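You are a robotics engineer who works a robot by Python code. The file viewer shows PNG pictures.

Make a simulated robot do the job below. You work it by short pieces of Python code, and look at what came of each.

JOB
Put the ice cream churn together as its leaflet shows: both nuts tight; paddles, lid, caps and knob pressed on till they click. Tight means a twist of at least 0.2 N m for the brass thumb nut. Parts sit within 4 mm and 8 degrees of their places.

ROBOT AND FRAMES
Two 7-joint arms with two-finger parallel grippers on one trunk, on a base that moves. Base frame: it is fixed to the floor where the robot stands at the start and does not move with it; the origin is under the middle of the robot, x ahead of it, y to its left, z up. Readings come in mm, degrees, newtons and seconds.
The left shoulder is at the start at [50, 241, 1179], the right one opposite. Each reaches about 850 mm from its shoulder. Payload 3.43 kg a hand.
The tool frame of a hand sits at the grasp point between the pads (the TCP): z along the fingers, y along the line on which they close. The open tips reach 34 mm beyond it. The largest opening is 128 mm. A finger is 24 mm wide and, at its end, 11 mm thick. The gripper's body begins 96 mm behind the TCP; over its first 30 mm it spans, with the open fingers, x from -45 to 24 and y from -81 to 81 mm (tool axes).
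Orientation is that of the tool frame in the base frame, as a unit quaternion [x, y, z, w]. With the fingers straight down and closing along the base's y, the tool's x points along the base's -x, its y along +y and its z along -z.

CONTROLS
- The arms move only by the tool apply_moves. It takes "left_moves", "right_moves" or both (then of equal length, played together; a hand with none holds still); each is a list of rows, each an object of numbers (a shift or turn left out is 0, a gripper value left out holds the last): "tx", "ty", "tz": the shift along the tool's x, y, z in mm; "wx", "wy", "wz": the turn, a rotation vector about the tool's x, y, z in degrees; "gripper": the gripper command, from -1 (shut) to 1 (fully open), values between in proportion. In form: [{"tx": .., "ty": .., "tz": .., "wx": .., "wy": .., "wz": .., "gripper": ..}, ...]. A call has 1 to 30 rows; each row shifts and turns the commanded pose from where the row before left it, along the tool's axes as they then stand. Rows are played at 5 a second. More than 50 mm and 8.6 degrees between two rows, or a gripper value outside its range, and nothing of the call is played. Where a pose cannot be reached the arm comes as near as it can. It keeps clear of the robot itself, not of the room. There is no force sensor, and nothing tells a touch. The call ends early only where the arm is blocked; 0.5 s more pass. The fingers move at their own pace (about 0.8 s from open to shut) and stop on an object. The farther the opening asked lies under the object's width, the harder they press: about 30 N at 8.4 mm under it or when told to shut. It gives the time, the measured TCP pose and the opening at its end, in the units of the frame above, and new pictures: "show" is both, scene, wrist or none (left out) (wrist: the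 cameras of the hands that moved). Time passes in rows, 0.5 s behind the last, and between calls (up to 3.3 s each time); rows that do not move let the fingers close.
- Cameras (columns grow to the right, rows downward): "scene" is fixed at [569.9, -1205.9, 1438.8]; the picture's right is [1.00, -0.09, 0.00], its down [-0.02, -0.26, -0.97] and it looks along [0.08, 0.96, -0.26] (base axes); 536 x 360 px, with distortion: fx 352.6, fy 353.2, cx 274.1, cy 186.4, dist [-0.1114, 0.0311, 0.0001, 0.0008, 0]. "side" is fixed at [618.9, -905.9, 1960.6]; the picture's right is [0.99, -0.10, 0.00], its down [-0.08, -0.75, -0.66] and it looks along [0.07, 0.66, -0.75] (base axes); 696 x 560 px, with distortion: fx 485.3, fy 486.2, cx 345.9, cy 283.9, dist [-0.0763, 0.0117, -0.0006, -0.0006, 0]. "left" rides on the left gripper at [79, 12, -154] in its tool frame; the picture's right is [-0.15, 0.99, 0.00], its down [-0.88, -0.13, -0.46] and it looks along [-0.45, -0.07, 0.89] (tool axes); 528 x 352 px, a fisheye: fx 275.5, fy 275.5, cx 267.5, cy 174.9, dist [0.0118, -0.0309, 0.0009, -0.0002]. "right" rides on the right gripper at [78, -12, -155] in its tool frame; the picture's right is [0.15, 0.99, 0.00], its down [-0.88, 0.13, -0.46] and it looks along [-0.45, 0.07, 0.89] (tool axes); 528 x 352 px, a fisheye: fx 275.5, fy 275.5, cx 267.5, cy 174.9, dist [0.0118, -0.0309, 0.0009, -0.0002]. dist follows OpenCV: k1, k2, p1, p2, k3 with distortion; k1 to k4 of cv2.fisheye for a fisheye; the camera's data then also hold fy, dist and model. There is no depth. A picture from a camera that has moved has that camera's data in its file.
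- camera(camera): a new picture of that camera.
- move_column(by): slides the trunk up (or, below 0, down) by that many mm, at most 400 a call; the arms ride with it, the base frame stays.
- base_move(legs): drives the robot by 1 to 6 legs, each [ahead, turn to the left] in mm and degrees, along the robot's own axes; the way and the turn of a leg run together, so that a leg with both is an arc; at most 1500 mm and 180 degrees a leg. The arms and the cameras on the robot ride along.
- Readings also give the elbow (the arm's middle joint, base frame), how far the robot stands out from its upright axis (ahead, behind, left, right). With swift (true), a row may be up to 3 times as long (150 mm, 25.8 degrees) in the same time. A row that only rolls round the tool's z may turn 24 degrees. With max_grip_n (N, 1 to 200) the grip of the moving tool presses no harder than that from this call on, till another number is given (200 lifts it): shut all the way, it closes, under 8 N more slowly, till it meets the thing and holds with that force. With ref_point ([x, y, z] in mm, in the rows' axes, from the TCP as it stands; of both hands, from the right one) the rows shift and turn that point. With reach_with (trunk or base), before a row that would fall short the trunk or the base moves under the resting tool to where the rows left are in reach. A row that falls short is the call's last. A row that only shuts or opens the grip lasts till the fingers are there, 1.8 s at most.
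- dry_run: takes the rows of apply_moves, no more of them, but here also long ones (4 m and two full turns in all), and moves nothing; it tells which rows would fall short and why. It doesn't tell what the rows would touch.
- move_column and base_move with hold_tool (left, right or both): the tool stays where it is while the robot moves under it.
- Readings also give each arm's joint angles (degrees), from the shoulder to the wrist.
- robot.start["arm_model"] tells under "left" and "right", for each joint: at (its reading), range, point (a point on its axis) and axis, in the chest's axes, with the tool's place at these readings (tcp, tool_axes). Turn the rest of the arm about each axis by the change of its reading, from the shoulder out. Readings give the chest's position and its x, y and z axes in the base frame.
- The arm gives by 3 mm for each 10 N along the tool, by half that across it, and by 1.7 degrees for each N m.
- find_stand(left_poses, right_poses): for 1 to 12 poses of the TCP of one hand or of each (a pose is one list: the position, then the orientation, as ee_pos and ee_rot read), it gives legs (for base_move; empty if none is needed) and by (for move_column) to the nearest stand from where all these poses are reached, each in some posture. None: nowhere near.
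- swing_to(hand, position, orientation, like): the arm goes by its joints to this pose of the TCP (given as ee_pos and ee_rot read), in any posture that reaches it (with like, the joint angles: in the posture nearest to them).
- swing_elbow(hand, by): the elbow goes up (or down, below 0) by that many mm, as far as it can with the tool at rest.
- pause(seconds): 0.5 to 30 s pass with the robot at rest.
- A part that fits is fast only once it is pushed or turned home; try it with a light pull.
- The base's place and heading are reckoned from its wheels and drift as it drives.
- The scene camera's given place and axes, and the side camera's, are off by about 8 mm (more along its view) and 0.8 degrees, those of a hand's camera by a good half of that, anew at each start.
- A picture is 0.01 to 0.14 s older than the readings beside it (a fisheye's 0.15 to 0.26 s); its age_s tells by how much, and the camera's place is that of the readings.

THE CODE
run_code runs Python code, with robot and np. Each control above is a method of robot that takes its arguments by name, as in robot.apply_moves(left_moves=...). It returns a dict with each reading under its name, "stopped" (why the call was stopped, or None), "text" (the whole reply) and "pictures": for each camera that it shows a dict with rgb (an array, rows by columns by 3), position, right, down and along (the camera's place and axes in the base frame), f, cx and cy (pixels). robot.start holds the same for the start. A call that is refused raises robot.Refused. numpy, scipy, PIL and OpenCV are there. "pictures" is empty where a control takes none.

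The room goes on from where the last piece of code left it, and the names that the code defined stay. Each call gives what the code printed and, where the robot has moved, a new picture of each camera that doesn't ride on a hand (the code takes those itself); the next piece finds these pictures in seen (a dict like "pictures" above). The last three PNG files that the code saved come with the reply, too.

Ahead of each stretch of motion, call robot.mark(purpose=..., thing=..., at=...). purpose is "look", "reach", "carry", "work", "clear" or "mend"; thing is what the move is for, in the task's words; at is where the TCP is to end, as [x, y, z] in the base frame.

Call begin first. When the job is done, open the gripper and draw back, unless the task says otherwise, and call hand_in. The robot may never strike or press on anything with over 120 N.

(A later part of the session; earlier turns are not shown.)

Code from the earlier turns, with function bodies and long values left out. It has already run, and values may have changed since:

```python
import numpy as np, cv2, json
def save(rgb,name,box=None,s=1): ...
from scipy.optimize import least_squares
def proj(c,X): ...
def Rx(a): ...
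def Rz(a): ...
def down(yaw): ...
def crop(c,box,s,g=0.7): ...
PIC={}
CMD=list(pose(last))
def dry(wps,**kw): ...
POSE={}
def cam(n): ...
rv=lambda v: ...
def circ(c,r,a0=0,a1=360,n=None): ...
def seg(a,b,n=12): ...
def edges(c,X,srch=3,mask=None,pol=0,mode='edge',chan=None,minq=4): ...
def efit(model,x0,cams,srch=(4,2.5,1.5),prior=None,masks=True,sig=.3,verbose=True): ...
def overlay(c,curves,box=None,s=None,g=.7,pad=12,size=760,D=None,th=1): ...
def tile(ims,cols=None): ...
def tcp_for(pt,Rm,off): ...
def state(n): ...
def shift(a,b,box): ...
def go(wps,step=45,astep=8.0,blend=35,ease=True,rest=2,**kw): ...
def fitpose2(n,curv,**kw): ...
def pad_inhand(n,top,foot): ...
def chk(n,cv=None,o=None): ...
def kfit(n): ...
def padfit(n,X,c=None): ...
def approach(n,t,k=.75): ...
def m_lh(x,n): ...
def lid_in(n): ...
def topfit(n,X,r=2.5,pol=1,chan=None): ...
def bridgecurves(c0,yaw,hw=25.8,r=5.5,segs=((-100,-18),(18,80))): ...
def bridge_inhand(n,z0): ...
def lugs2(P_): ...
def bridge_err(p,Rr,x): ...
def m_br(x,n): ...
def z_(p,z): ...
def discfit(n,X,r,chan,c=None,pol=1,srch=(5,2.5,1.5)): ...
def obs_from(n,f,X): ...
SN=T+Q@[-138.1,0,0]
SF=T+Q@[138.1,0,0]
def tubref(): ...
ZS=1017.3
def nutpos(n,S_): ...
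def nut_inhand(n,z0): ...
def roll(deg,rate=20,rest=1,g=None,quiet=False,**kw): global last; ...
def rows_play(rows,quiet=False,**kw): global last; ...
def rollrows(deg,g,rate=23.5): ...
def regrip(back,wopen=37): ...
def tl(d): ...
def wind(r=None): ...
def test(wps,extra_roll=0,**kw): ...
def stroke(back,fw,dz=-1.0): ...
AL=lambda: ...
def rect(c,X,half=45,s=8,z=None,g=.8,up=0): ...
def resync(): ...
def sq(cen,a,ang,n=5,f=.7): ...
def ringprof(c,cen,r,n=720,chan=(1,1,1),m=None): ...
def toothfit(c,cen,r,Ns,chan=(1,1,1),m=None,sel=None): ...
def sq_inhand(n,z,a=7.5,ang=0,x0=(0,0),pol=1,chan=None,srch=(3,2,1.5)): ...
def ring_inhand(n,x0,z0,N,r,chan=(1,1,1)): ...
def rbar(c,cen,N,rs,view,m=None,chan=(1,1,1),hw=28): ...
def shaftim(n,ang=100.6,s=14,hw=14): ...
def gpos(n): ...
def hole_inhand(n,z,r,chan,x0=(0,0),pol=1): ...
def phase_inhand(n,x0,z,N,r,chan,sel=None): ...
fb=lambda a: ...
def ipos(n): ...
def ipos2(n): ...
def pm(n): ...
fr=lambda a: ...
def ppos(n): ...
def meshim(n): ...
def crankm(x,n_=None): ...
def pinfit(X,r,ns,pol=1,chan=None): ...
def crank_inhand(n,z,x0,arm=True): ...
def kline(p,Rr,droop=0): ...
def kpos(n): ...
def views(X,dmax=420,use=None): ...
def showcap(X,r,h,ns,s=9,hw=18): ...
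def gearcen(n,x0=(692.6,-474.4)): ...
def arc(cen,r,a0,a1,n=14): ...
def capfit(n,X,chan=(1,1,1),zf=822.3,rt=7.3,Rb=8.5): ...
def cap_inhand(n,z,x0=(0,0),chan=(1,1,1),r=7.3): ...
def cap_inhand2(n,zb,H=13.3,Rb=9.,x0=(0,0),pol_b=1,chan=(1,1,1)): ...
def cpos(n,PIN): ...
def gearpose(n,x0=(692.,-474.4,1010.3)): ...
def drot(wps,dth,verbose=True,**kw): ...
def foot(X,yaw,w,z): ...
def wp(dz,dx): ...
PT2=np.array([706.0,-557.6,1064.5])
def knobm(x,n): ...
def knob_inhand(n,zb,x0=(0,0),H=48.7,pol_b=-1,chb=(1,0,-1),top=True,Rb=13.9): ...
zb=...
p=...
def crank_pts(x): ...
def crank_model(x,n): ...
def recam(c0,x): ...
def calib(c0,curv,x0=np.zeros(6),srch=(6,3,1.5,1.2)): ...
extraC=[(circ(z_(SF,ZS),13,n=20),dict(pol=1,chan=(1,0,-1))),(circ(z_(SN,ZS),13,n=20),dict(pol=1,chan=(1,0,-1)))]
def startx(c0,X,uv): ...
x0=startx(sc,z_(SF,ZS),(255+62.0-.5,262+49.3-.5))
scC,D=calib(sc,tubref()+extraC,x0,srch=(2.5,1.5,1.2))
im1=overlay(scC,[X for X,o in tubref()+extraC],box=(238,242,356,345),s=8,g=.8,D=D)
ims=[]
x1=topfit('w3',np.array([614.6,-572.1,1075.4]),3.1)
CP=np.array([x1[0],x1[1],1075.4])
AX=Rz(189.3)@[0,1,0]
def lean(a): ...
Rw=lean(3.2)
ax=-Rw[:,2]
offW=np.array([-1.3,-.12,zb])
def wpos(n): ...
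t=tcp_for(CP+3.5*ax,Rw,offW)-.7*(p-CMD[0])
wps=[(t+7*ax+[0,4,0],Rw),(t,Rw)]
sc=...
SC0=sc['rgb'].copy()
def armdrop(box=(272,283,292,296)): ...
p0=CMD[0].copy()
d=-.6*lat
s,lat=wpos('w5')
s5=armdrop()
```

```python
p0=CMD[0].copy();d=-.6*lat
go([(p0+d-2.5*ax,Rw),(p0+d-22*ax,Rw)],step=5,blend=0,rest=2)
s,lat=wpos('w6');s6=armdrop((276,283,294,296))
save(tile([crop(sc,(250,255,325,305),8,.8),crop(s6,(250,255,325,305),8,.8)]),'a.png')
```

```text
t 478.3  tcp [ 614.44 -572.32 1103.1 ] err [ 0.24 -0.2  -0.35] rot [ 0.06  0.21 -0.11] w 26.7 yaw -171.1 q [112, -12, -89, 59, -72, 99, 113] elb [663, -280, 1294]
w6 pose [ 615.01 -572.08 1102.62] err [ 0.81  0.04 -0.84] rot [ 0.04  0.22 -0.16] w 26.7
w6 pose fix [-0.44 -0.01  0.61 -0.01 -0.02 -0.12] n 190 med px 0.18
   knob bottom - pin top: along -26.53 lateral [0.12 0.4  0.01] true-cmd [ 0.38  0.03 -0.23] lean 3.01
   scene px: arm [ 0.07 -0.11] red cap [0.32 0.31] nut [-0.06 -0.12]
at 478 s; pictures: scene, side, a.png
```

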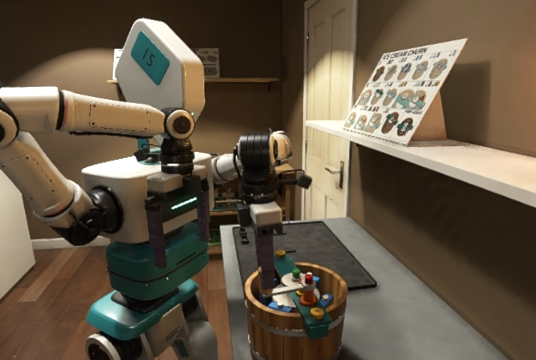

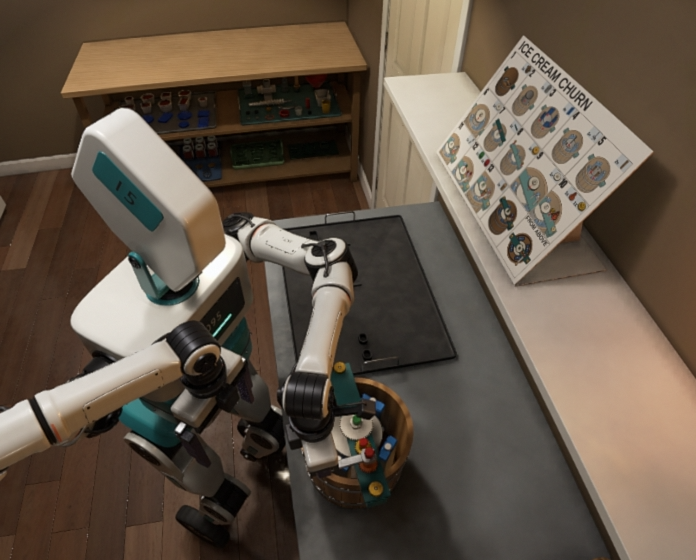

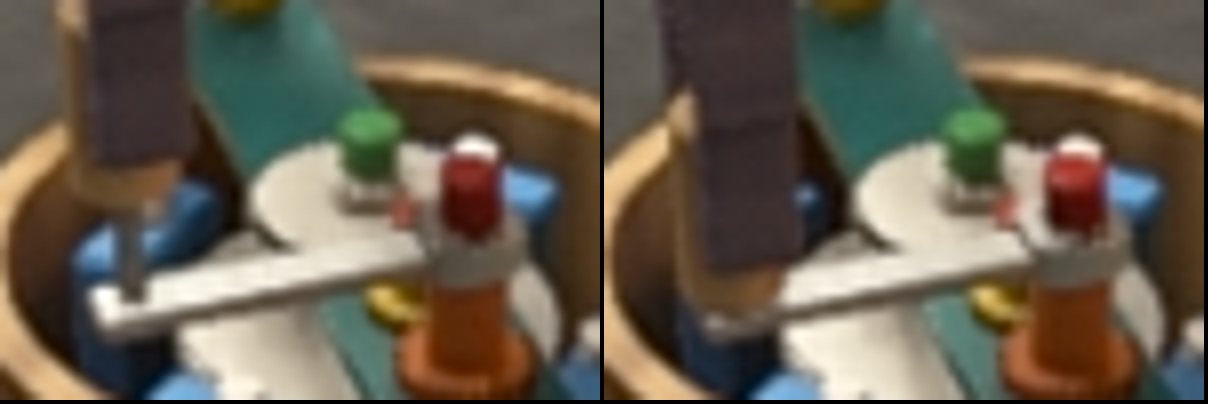

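```python
robot.mark(purpose='work',thing='wooden knob',at=[float(v) for v in tcp_for(CP-31.5*ax,Rw,offW)])
baseW=-.3
def wstep(dz,n):
    p0=CMD[0].copy();go([(p0-dz*ax,CMD[1])],step=2.5,rest=2,quiet=True)
    s,lat=wpos(n);F=((POSE[n][0]-CMD[0])@ax-baseW)/.3;print('   force %.1f'%F);sx=armdrop((276,283,294,296));return s,F,sx
s,F,s7=wstep(7,'w7')
save(tile([crop(s6,(250,255,325,305),8,.8),crop(s7,(250,255,325,305),8,.8)]),'a.png')
save(tile([crop(PIC[k],(225,20,315,190),5,.9) for k in('w6','w7')]),'b.png')
```

```text
w7 pose [ 615.66 -571.73 1096.38] err [ 1.07  0.33 -0.08] rot [ 0.04 -0.44 -0.14] w 26.7
w7 pose fix [-1.28 -0.33  0.6  -0.01 -0.02 -0.02] n 185 med px 0.17
   knob bottom - pin top: along -32.76 lateral [0.2  0.39 0.01] true-cmd [-0.21  0.    0.51] lean 3.66
   force 2.8
   scene px: arm [0.62 0.72] red cap [0.43 0.32] nut [-0.1 -0.1]
at 480 s; pictures: scene, side, a.png, b.png
```

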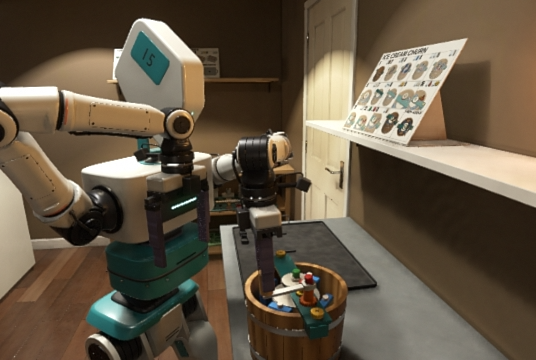

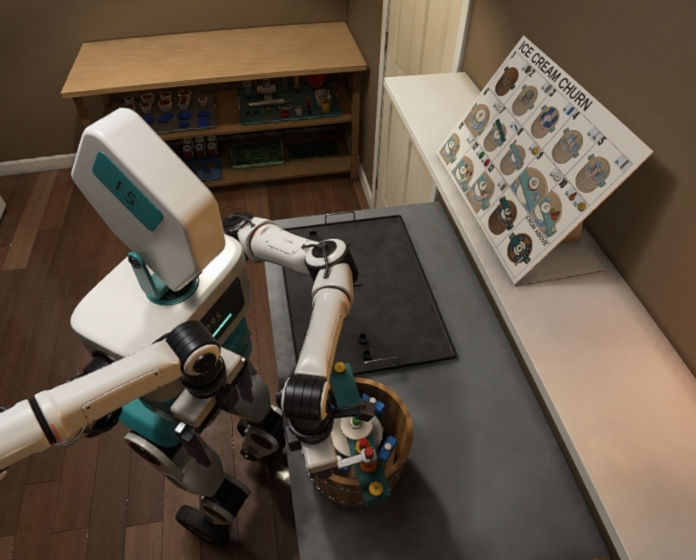

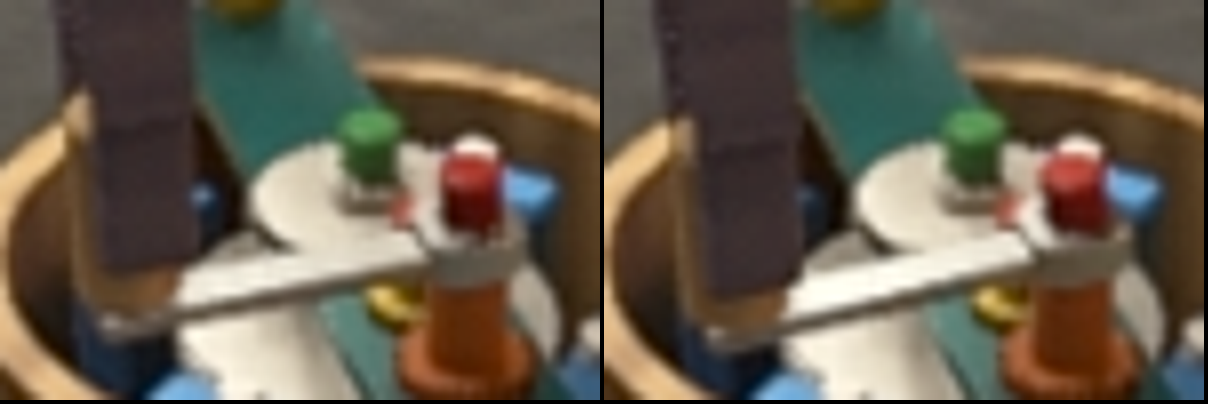

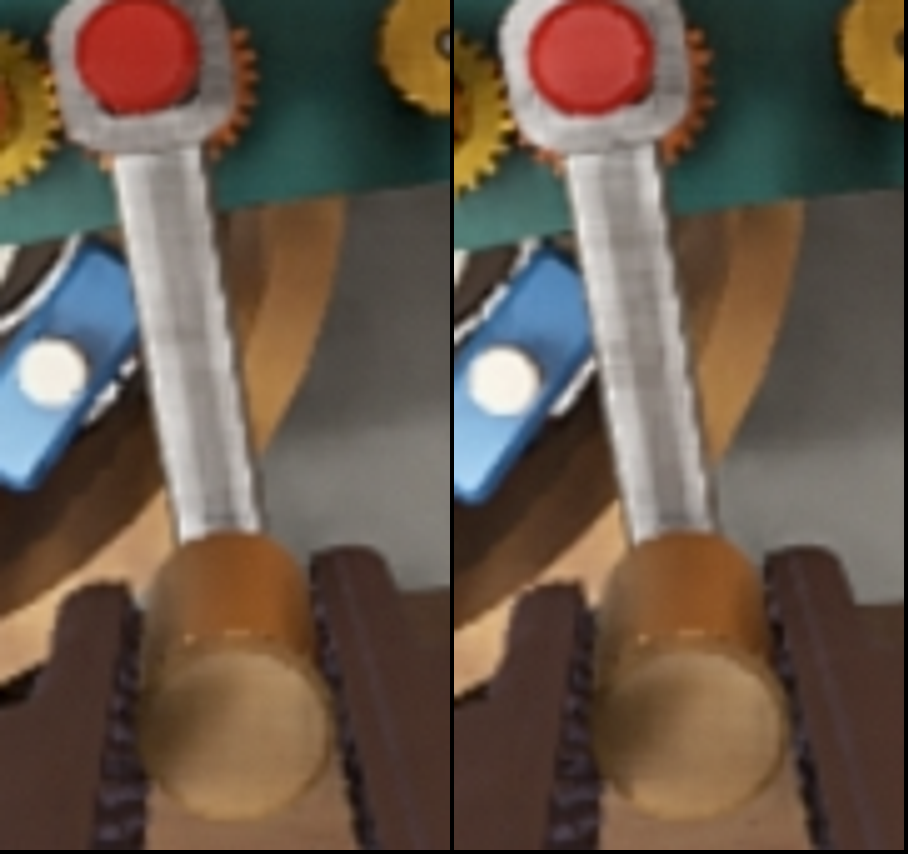

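```python
def wlean(a,dz,n):
    global ax
    b=CMD[0]+CMD[1]@offW;Rn_=lean(a);ax=-Rn_[:,2]
    go([(tcp_for(b-dz*ax,Rn_,offW),Rn_)],step=2.5,rest=2,quiet=True)
    c=state(n);p,Rr=fitpose2(n,tubref());bb=p+Rr@offW;F=((p-CMD[0])@ax-baseW)/.3
    print('   knob bottom',bb,'force %.1f'%F,'true-cmd',p-CMD[0],'lean %.2f (cmd %.1f)'%(np.degrees(np.arcsin(-Rr[:,2]@(Rz(189.3)@[1,0,0]))),a))
    sx=armdrop((276,283,294,296));return bb,F,sx
p,Rr=POSE['w7'];print(p+Rr@offW)
bb,F,s8=wlean(5.0,4.5,'w8')
save(tile([crop(s7,(250,255,325,305),8,.8),crop(s8,(250,255,325,305),8,.8)]),'a.png')
save(tile([crop(PIC[k],(225,0,315,190),5,.9) for k in('w7','w8')]),'b.png')
```

```text
[ 616.51 -571.63 1042.7 ]
w8 pose [ 613.47 -573.75 1093.65] err [ 0.18 -1.48  1.75] rot [ 0.19 -0.52 -0.27] w 26.7
w8 pose fix [-0.62  0.27 -0.17  0.01 -0.03 -0.1 ] n 175 med px 0.17
   knob bottom [ 616.74 -572.63 1039.31] force 6.4 true-cmd [-0.45 -1.2   1.58] lean 5.57 (cmd 5.0)
   scene px: arm [1.68 1.34] red cap [0.46 0.12] nut [-0.22 -0.05]
at 481 s; pictures: scene, side, a.png, b.png
```

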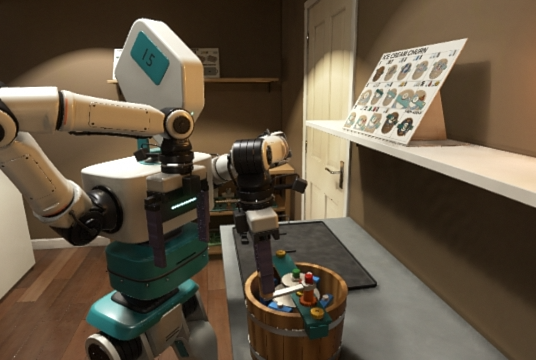

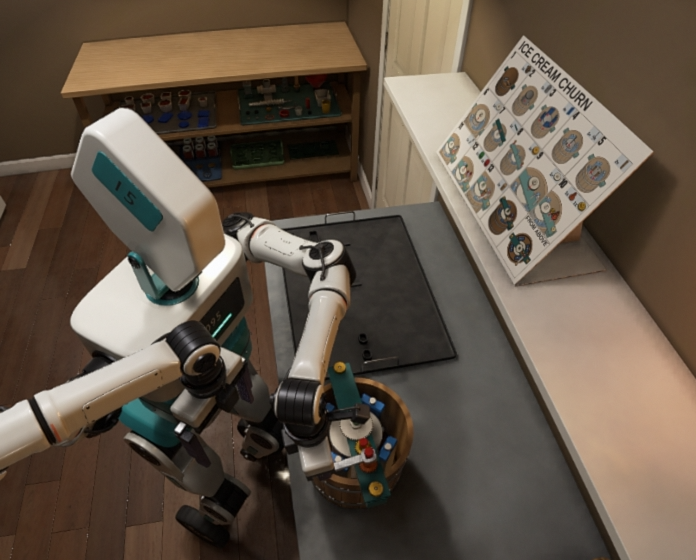

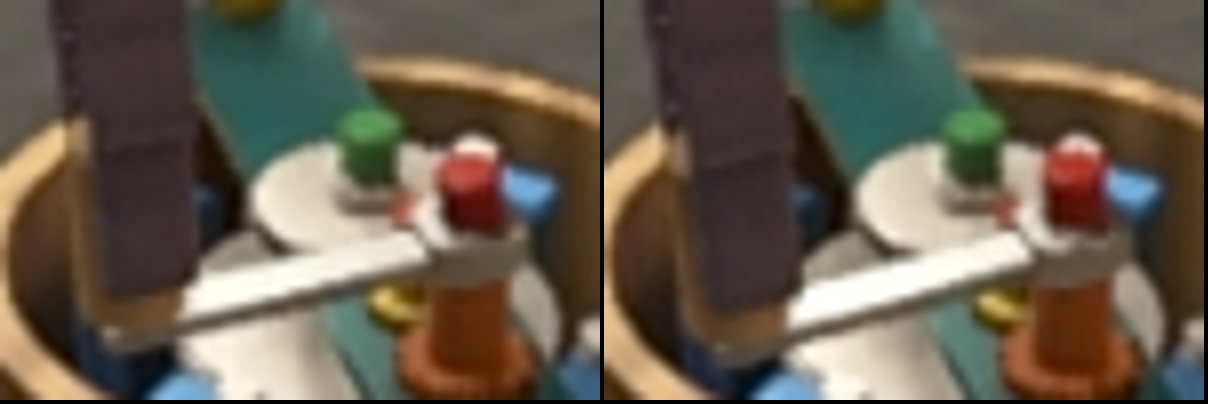

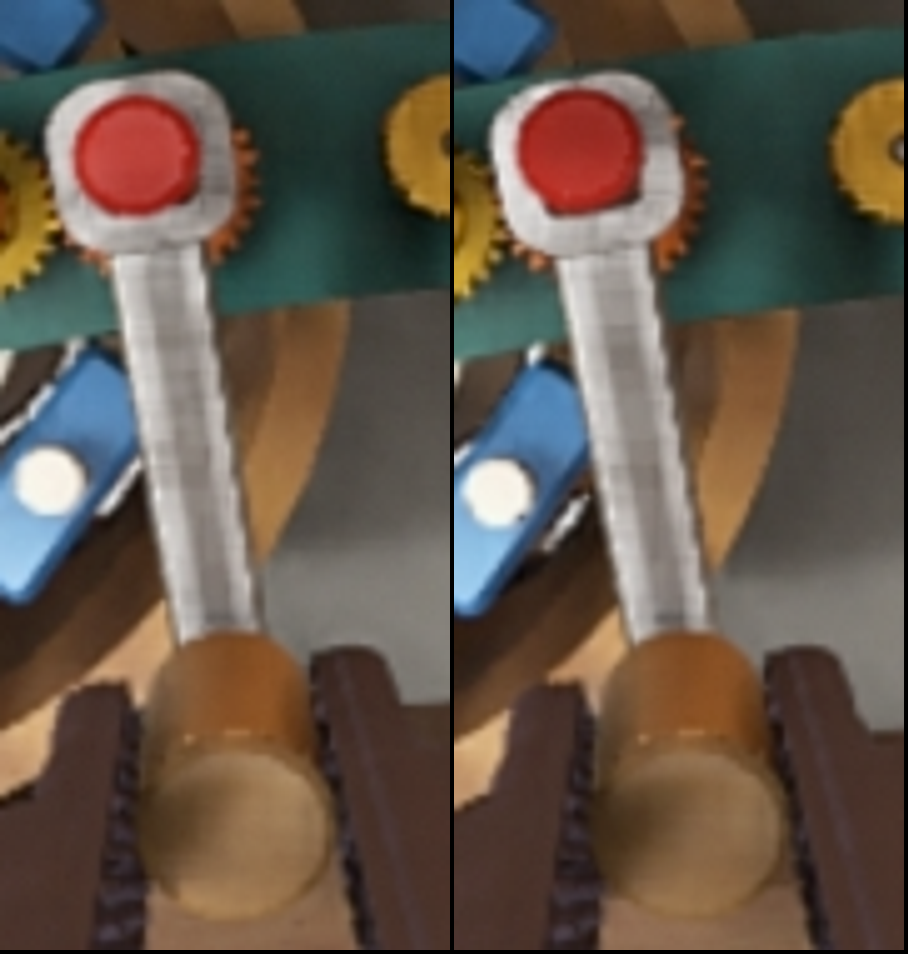

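```python
S_=[sc,s5,s6,s7,s8]
save(tile([crop(k,(298,268,322,296),14,.8) for k in S_]),'a.png')
for k in S_:
    im=k['rgb'].astype(float);red=(im[...,0]-im[...,1])[270:288,307:311].mean(1);g=im[270:288,307:311,1].mean(1)
    print(np.round(red).astype(int),np.round(g).astype(int))
for n in('w4','w5','w6','w7','w8'):
    x,im=discfit(n,z_(PT2,1066.5),9,(1,-1,-.3),srch=(2.5,1.5));print(n,x)
```

```text
[15 12 11 13 46 72 82 76 63 52 46 43 39 32 24 17 10  8] [ 29  51 156 235 108  33  31  29  20   9   8   9   8   9  22  42  62  62]
[15 12 12 16 55 83 95 87 70 55 46 42 38 31 24 18 14 12] [ 30  50 155 234 109  36  33  32  21  10   7   8   9   9  26  49  62  60]
[ 15  14  17  29  72 104 112 100  78  60  49  44  39  31  21  14  10   6] [ 29  46 143 221 106  43  44  45  28  10   6   8   7  17  53  68  69  62]
[ 16  14  19  34  77 109 118 107  86  67  55  48  41  31  21  16  13  12] [ 28  46 141 216 112  57  56  55  35  14   8  10   9  17  58  83  67  57]
[ 14  17  29  58  95 119 119 101  80  66  57  52  44  33  21  16  14  14] [ 28  50 140 158  71  38  42  37  17   9   9  11  10  33  82 104  76  60]
w4 [ 705.75 -557.47    8.92]
w5 [ 705.75 -557.63    8.97]
w6 [ 705.82 -557.72    8.98]
w7 [ 705.08 -557.74    8.89]
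w8 [ 705.36 -557.79    9.05]
at 481 s; pictures: a.png
```

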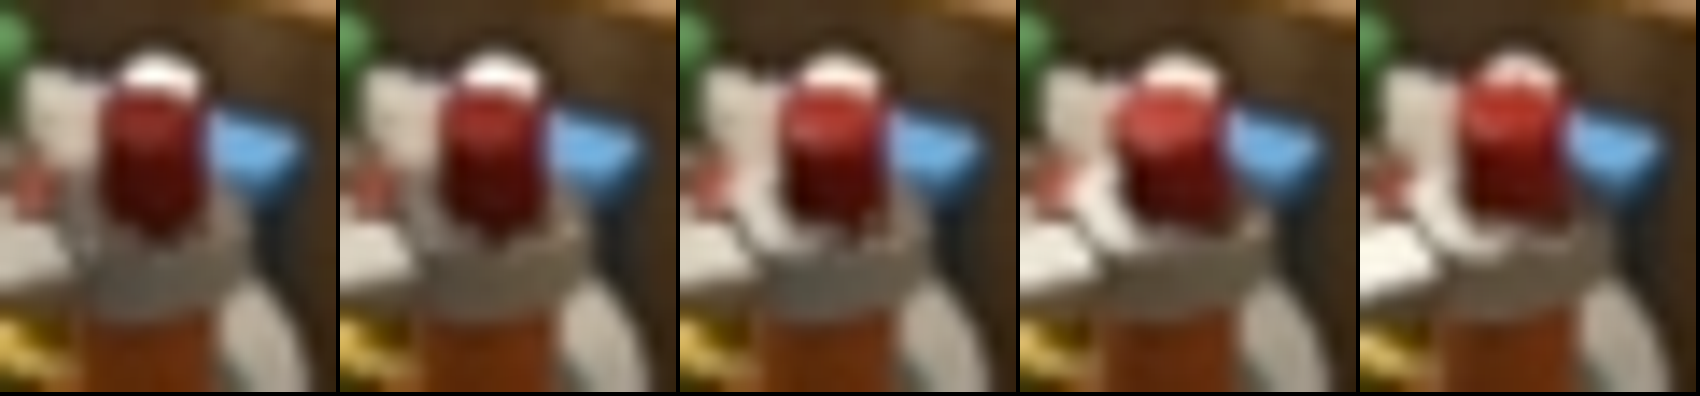

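```python
bb,F,s9=wlean(7.0,4.5,'w9')
def crankfit_scene(s_,x0):
    c=dict(scC,rgb=s_['rgb'])
    def m(x,n):
        f=crank_pts([705.2,-557.6,x[1],189.3,x[0]])
        return [(f(seg(np.array([72,7.1,6.6]),np.array([18,7.1,6.6]),14)),dict(pol=0,chan=(1,1,1)))]
    return efit(m,x0,{'s':c},srch=(1.2,1.),masks=False,verbose=False)
for k,g in((s6,3.2),(s7,5.2),(s8,7),(s9,8.5)): print(crankfit_scene(k,[g,1042]))
save(tile([crop(s8,(250,255,325,305),8,.8),crop(s9,(250,255,325,305),8,.8)]),'a.png')
save(tile([crop(PIC[k],(225,0,315,190),5,.9) for k in('w8','w9')]),'b.png')
```

```text
w9 pose [ 612.42 -572.5  1089.45] err [ 0.45 -0.01  2.17] rot [-0.31 -0.3  -0.42] w 26.7
w9 pose fix [-1.31 -0.33  0.51 -0.03 -0.01 -0.2 ] n 184 med px 0.19
   knob bottom [ 616.64 -572.22 1035.93] force 10.3 true-cmd [-0.86 -0.34  2.69] lean 7.25 (cmd 7.0)
   scene px: arm [3.82 1.54] red cap [ 0.52 -0.  ] nut [-0.22 -0.05]
[   3.46 1041.62]
[   6.46 1042.1 ]
[   8.99 1042.27]
[  11.45 1042.74]
at 483 s; pictures: scene, side, a.png, b.png
```

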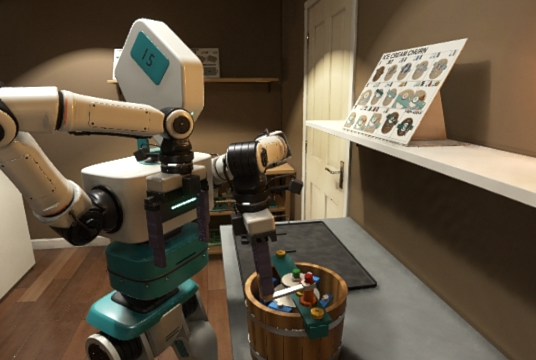

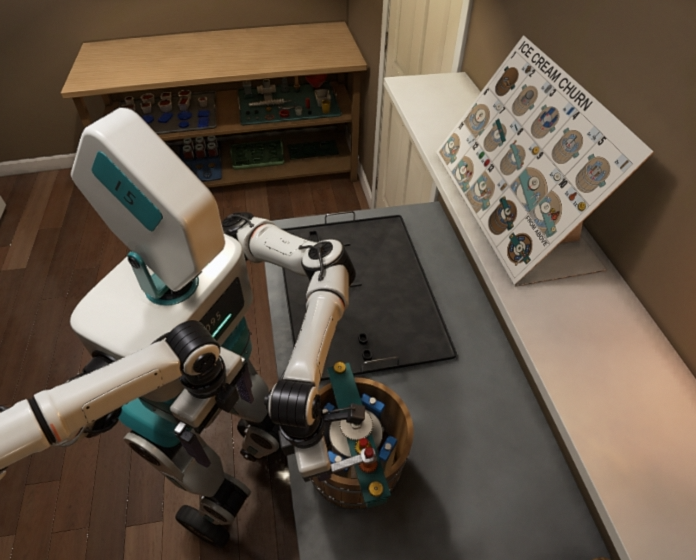

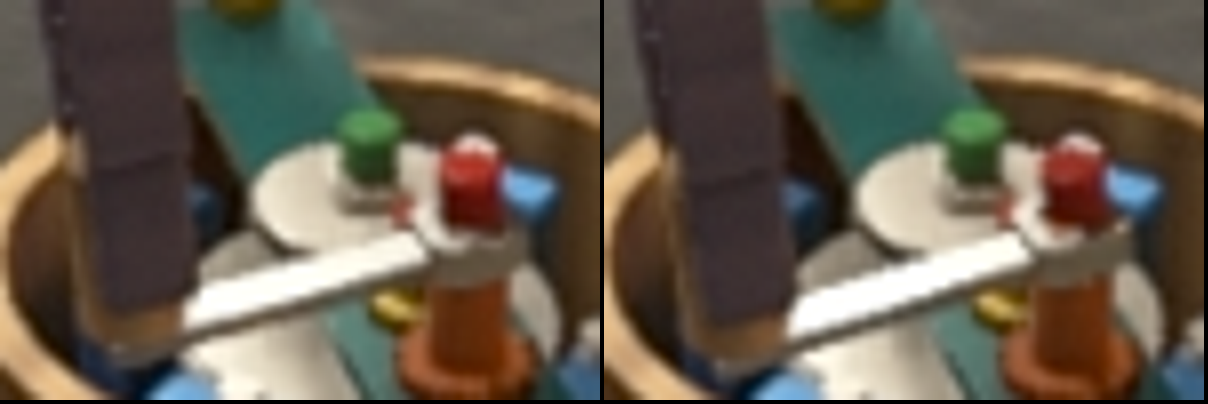

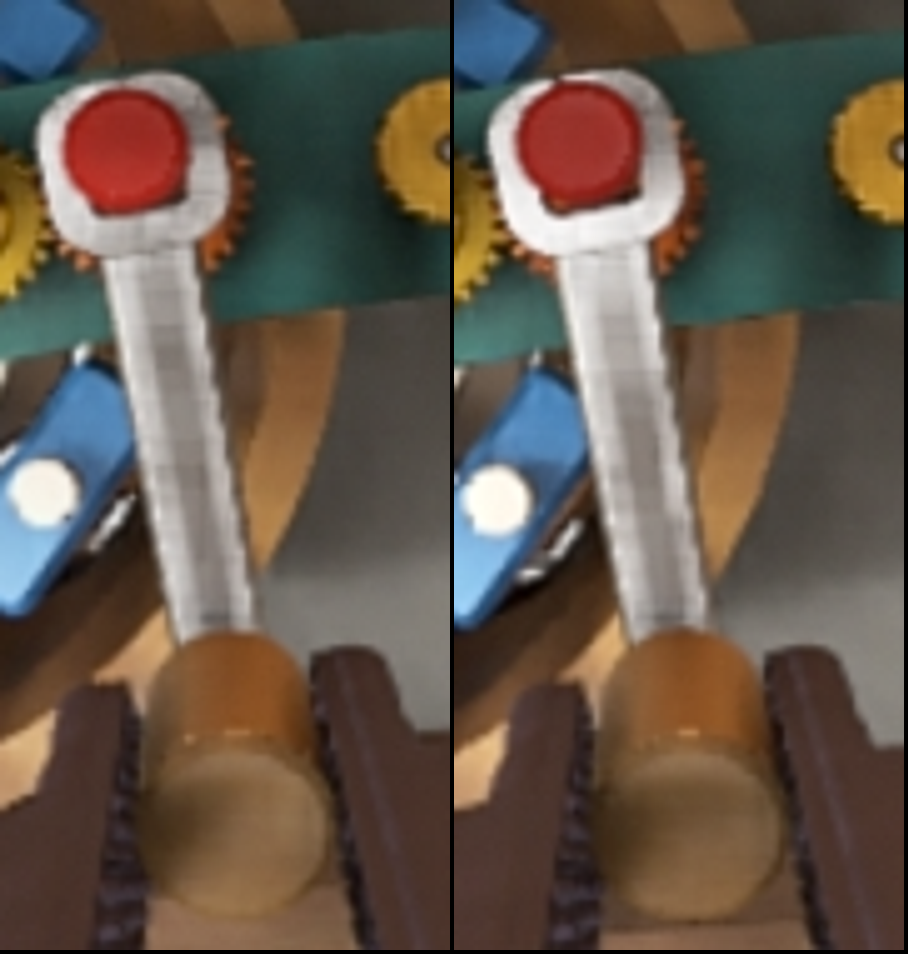

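```python
robot.mark(purpose='mend',thing='wooden knob',at=[float(v) for v in tcp_for(CP-28*(-lean(3.2)[:,2]),lean(3.2),offW)])
Rw=lean(2.8);ax=-lean(3.2)[:,2]
go([(tcp_for(CP-28*ax,Rw,offW)-[.2,0,-.3],Rw)],step=3.5,rest=2)
s,lat=wpos('w10');s10=armdrop((276,283,294,296));print(crankfit_scene(s10,[3.5,1042]))
for k in (s6,s10):
    im=k['rgb'].astype(float);red=(im[...,0]-im[...,1])[270:288,307:311].mean(1);g=im[270:288,307:311,1].mean(1)
    print(np.round(red).astype(int),np.round(g).astype(int))
save(tile([crop(k,(298,268,322,296),14,.8) for k in (s6,s8,s9,s10)]),'a.png')
save(tile([crop(s6,(250,255,325,305),8,.8),crop(s10,(250,255,325,305),8,.8)]),'b.png')
save(tile([crop(PIC[k],(225,0,315,190),5,.9) for k in('w6','w10')]),'c.png')
```

```text
t 484.2  tcp [ 615.94 -572.03 1102.8 ] err [1.41 0.38 0.75] rot [-0.01  0.04 -0.35] w 26.7 yaw -171.3 q [112, -12, -89, 60, -72, 99, 113] elb [663, -280, 1292]
w10 pose [ 614.95 -571.75 1102.07] err [0.43 0.66 0.02] rot [-0.02  0.03 -0.36] w 26.7
w10 pose fix [-0.17 -0.6  -0.2  -0.   -0.04 -0.02] n 183 med px 0.18
   knob bottom - pin top: along -27.89 lateral [0.07 0.03 0.  ] true-cmd [ 0.25  0.06 -0.18] lean 2.81
   scene px: arm [-0.3  -1.65] red cap [0.78 0.02] nut [-0.11 -0.  ]
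[   3.5 1042. ]
[ 15  14  17  29  72 104 112 100  78  60  49  44  39  31  21  14  10   6] [ 29  46 143 221 106  43  44  45  28  10   6   8   7  17  53  68  69  62]
[ 26  49  83 112 120 111  91  70  57  50  42  33  22  15  10   9   8  11] [29 26 48 55 52 52 41 17  9 11 10 25 76 90 80 59 58 58]
at 484 s; pictures: scene, side, a.png, b.png, c.png
```

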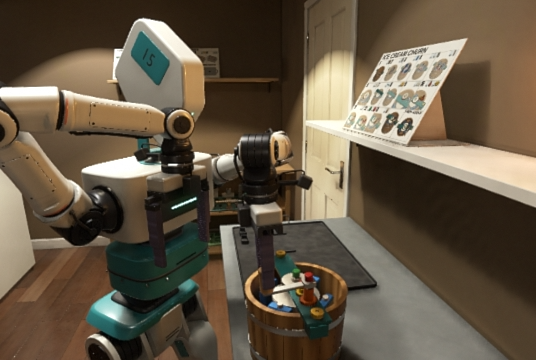

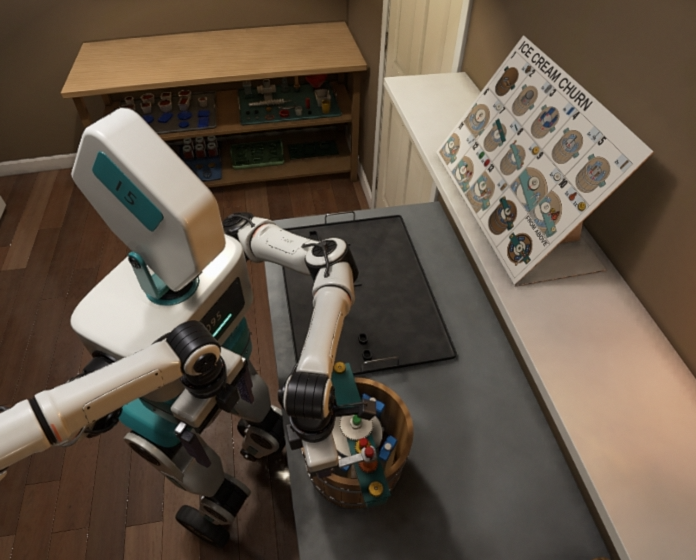

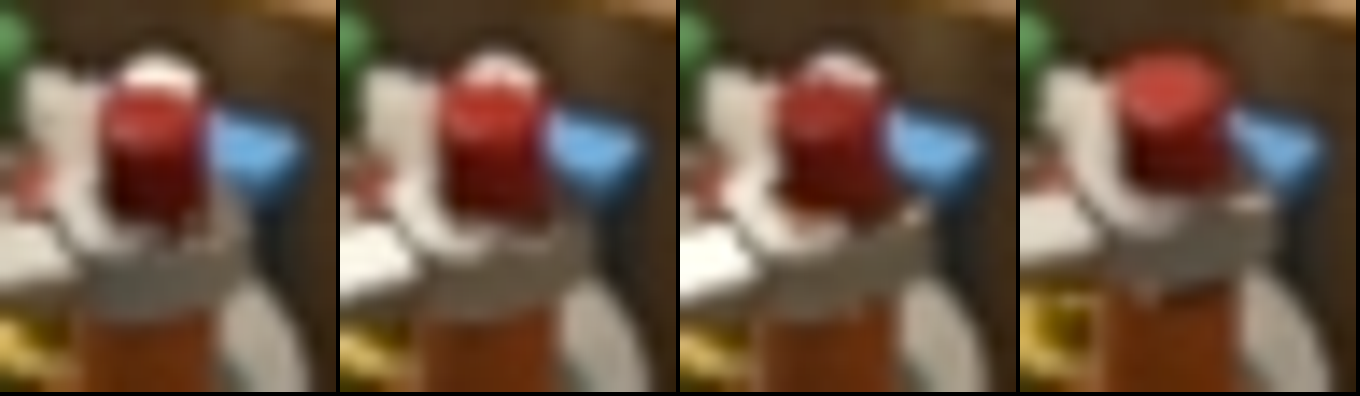

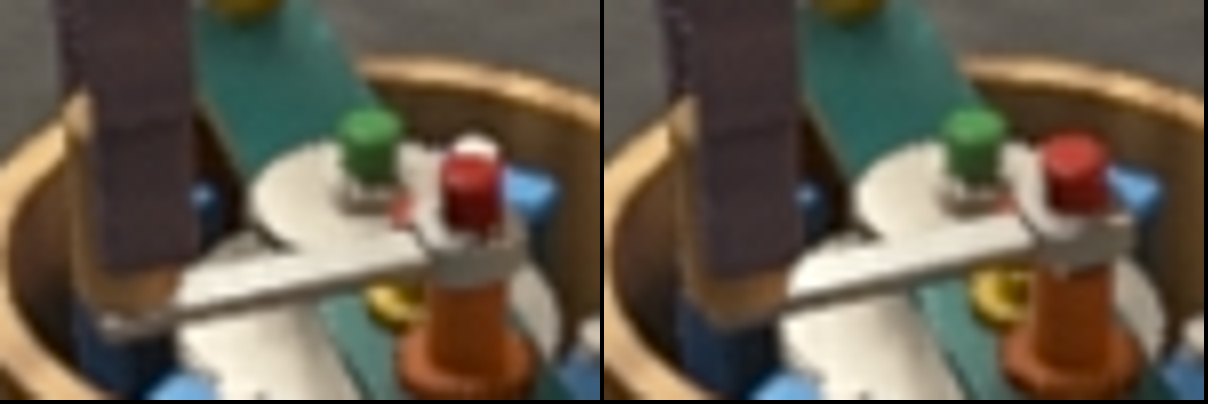

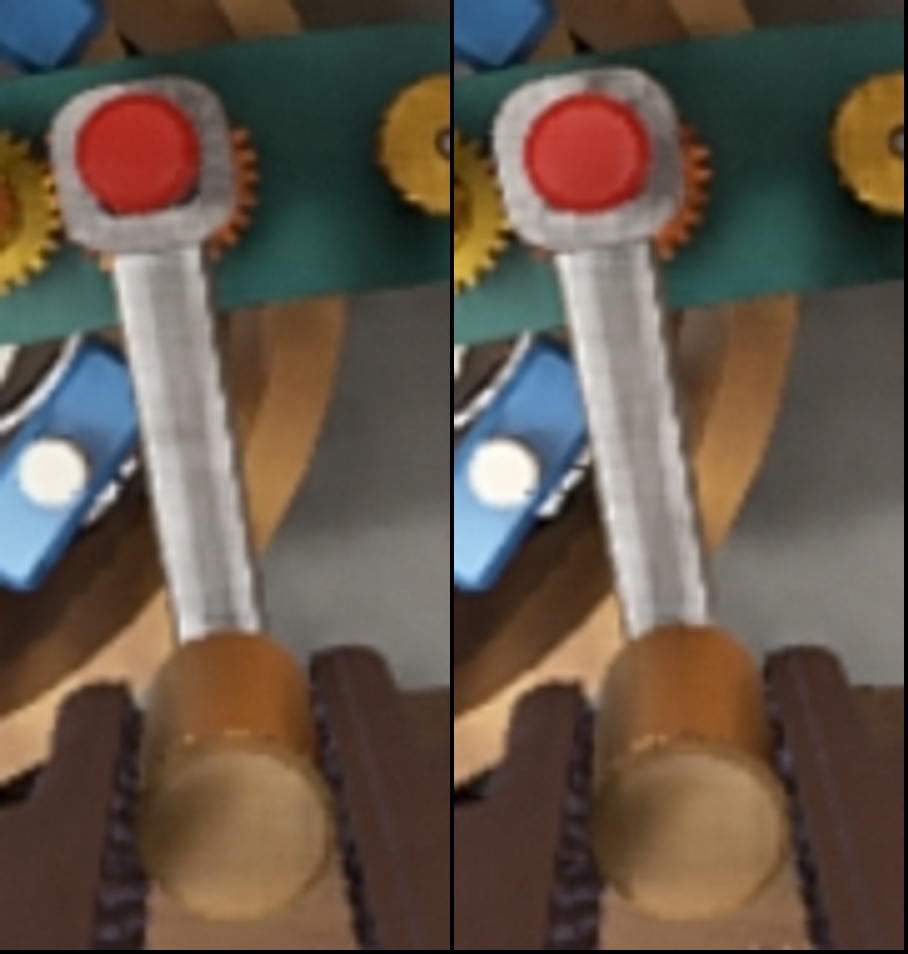

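```python
def crank_scene(s_,x0,cam0=None,show=True,box=(256,266,322,304),ang=189.3):
    c=dict(cam0 or scC,rgb=s_['rgb'])
    def m(x,n):
        f=crank_pts([705.3,-557.6,x[1],ang,x[0]])
        return [(f(seg(np.array([72,7.1,6.6]),np.array([18,7.1,6.6]),14)),dict(pol=0,chan=(1,1,1)))]
    x=efit(m,x0,{'s':c},srch=(1.5,1.2,1.),masks=False,verbose=False)
    f=crank_pts([705.3,-557.6,x[1],ang,x[0]]);print('tilt, head z',x,'arm top at pin',f([90,0,6.6]))
    return x,overlay(c,[f([[14,s*7.1,6.6],[98,s*7.1,6.6]]) for s in(1,-1)]+[f([[14,7.1,0],[98,7.1,0]]),circ(z_(PT2,1009.9),19)],box=box,s=12,g=.8,D=efit.D['s'])
ims=[]
for k,x0 in((s6,[3.4,1041.6]),(s9,[11.4,1042.7]),(s10,[5,1046.5])):
    x,im=crank_scene(k,x0);ims.append(im)
p,Rr=POSE['w10'];print('knob bottom',p+Rr@offW)
for n in('w6','w9','w10'):
    h,im=knob_inhand(n,zb,offW[:2],pol_b=0,chb=None)
save(tile(ims,1),'a.png')
sd=robot.camera(camera='side')['pictures']['side'];save(crop(sd,(325,435,395,485),12,.8),'b.png')
```

```text
tilt, head z [   3.3  1041.54] arm top at pin [ 616.26 -572.18 1042.94]
tilt, head z [  11.46 1042.78] arm top at pin [ 616.96 -572.07 1031.36]
tilt, head z [   4.32 1046.07] arm top at pin [ 616.24 -572.18 1045.86]
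knob bottom [ 616.11 -572.03 1047.56]
fit [-2.03 -0.63 12.57 -1.45 -0.17] +- [0.08 0.1  0.07 0.09 0.15] n 52 med px 0.18
fit [-2.08 -0.62 12.62 -1.08 -0.21] +- [0.08 0.09 0.06 0.11 0.18] n 53 med px 0.24
fit [-0.35 -0.52 13.88 -0.18 -0.23] +- [0.15 0.14 0.1  0.09 0.16] n 46 med px 0.28
at 484 s; pictures: a.png, b.png
```

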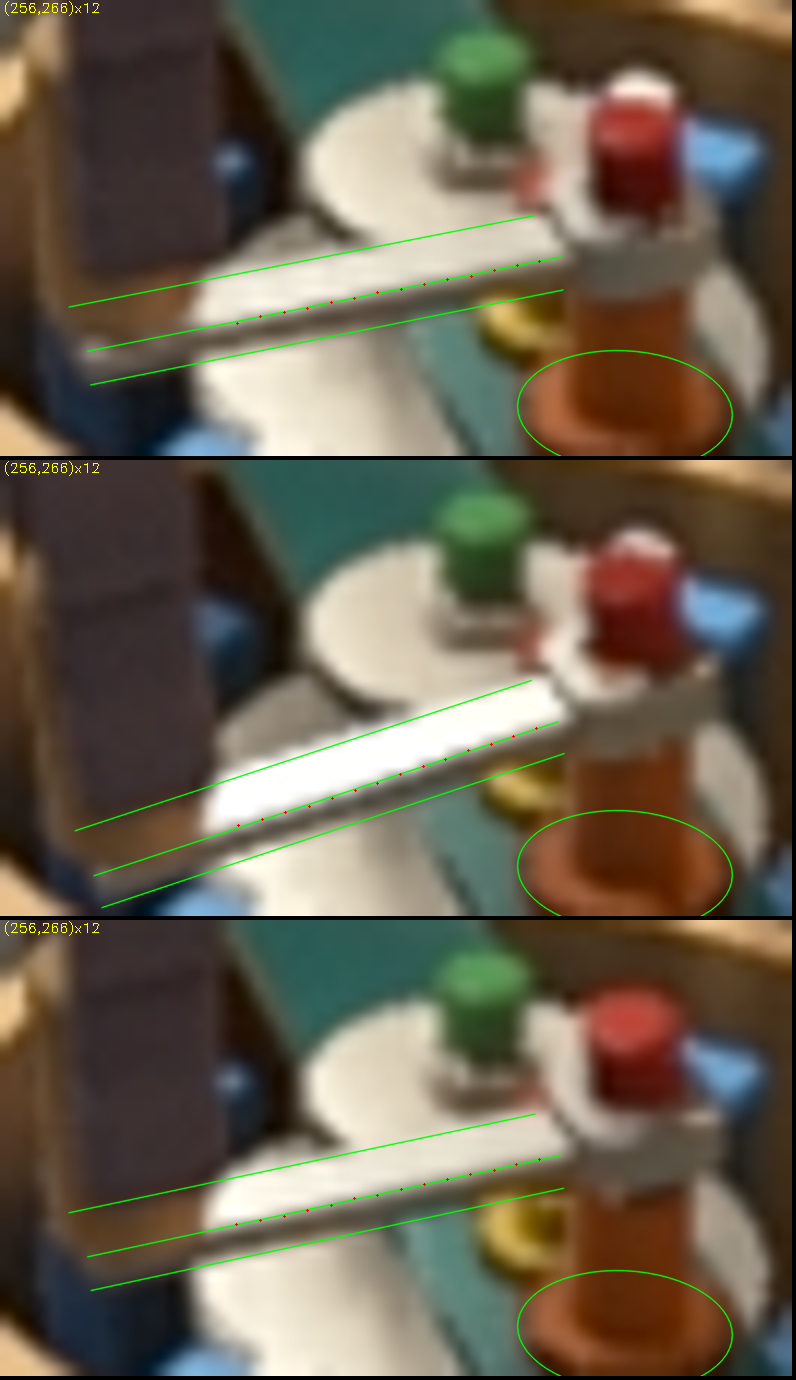

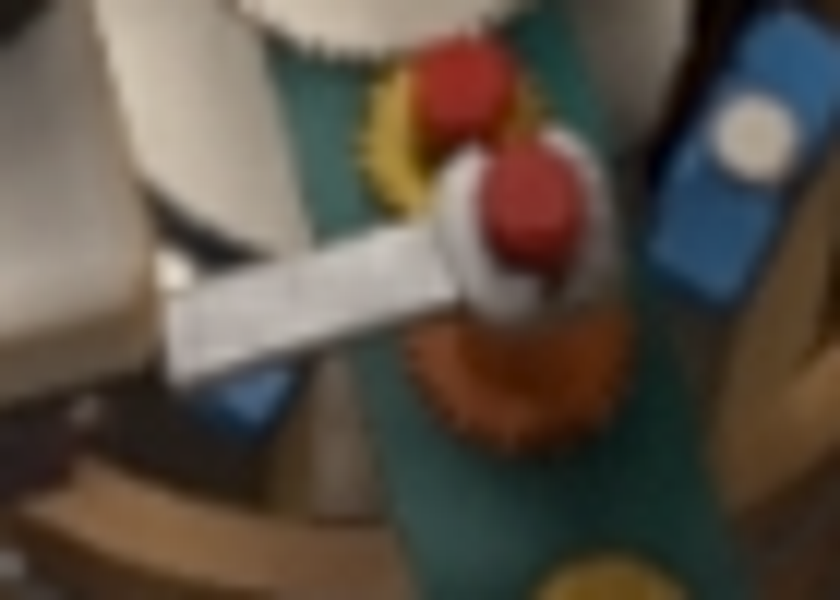

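```python
robot.mark(purpose='mend',thing='crank',at=[float(v) for v in CMD[0]])
offW=np.array([-.2,-.15,zb])
b=CMD[0]+CMD[1]@offW;print(b)
Rw=lean(-.7)
go([(tcp_for(b+[-.1,0,.6],Rw,offW),Rw)],astep=1.3,rest=2)
c=state('w11');p,Rr=fitpose2('w11',tubref());print('knob bottom',p+Rr@offW,'true-cmd',p-CMD[0])
h,im=knob_inhand('w11',zb,offW[:2],pol_b=0,chb=None)
s11=robot.camera(camera='scene')['pictures']['scene']
x,im=crank_scene(s11,[1,1042.5])
save(im,'a.png');save(tile([crop(PIC[k],(225,0,315,190),5,.9) for k in('w10','w11')]),'b.png')
```

```text
[ 616.92 -571.86 1047.8 ]
t 485.7  tcp [ 618.54 -571.24 1101.4 ] err [ 0.84  0.63 -1.3 ] rot [ 0.17  0.   -0.35] w 26.7 yaw -171.3 q [110, -11, -88, 58, -71, 99, 111] elb [668, -280, 1287]
w11 pose [ 618.36 -571.43 1101.99] err [ 0.66  0.45 -0.71] rot [ 0.19 -0.05 -0.32] w 26.7
w11 pose fix [-0.2  -0.65  0.81 -0.01 -0.02 -0.11] n 172 med px 0.18
knob bottom [ 617.35 -571.89 1048.5 ] true-cmd [ 0.45 -0.2   0.11]
fit [-0.73 -1.77 13.97 -0.14 -0.17] +- [0.1  0.12 0.07 0.1  0.17] n 46 med px 0.21
tilt, head z [   0.99 1041.29] arm top at pin [ 616.38 -572.16 1046.33]
at 486 s; pictures: scene, side, a.png, b.png
```

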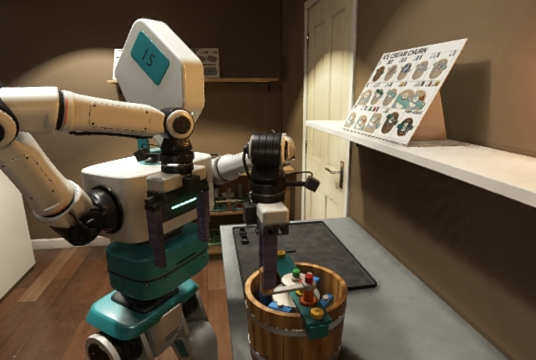

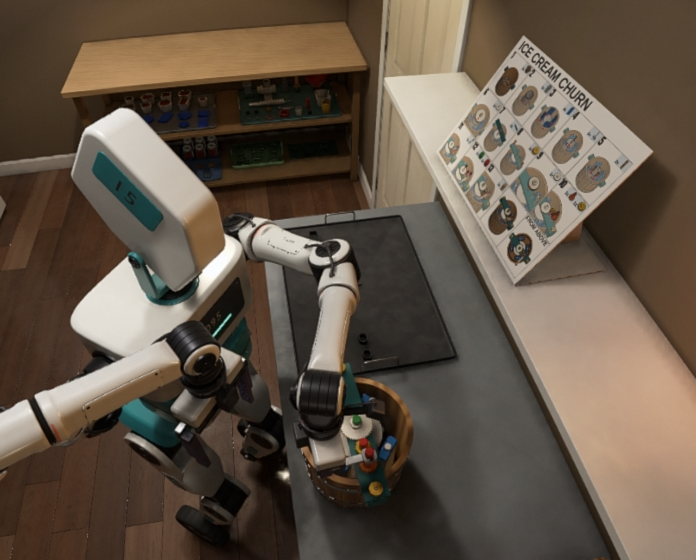

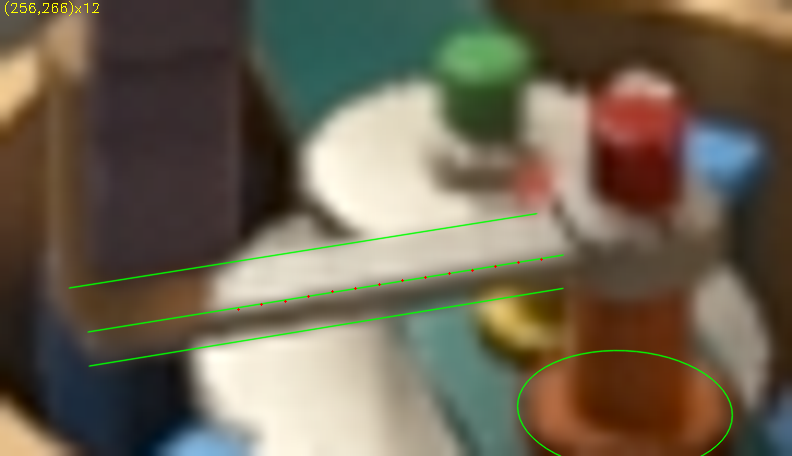

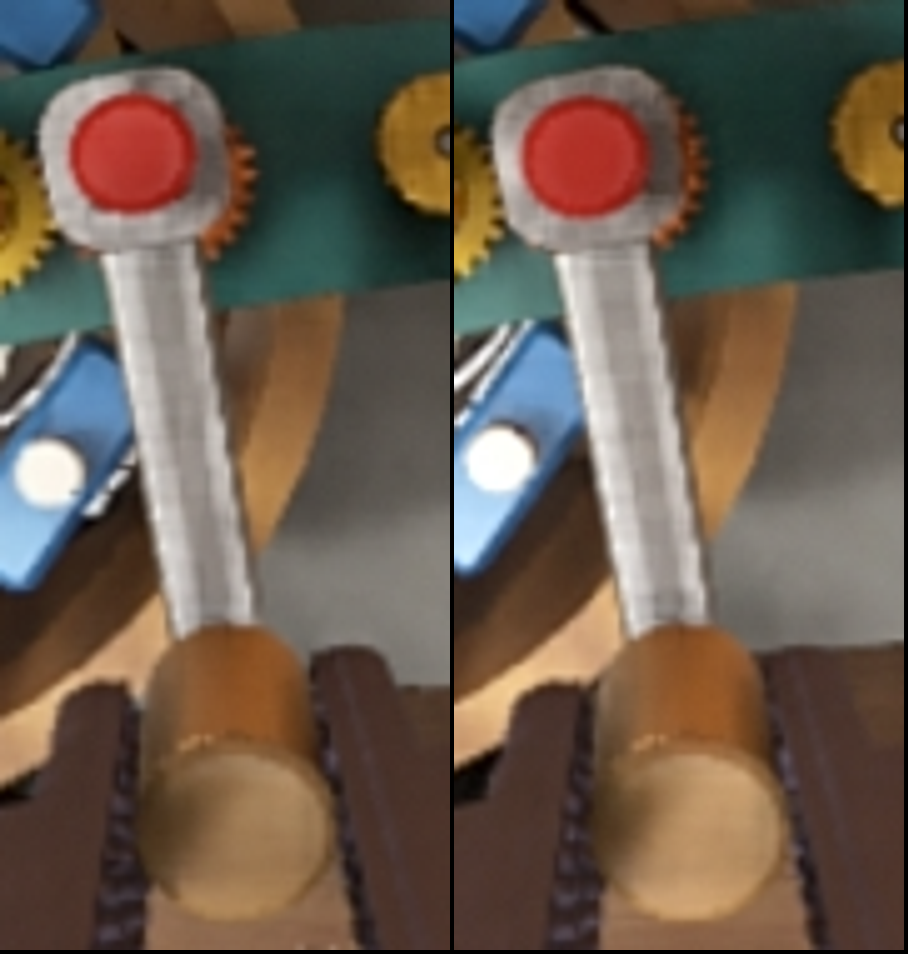

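```python
import inspect
c=state('k0')
sc=robot.camera(camera='scene')['pictures']['scene']; sd=robot.camera(camera='side')['pictures']['side']
save(tile([crop(sc,(240,220,360,340),5),crop(sd,(300,130,460,290),4)]),'a.png')
save(crop(PIC['k0'],(0,0,528,352),2),'b.png')
```

```text
k0 pose [ 618.36 -571.43 1101.99] err [ 0.66  0.45 -0.71] rot [ 0.19 -0.05 -0.32] w 26.7
at 486 s; pictures: a.png, b.png
```

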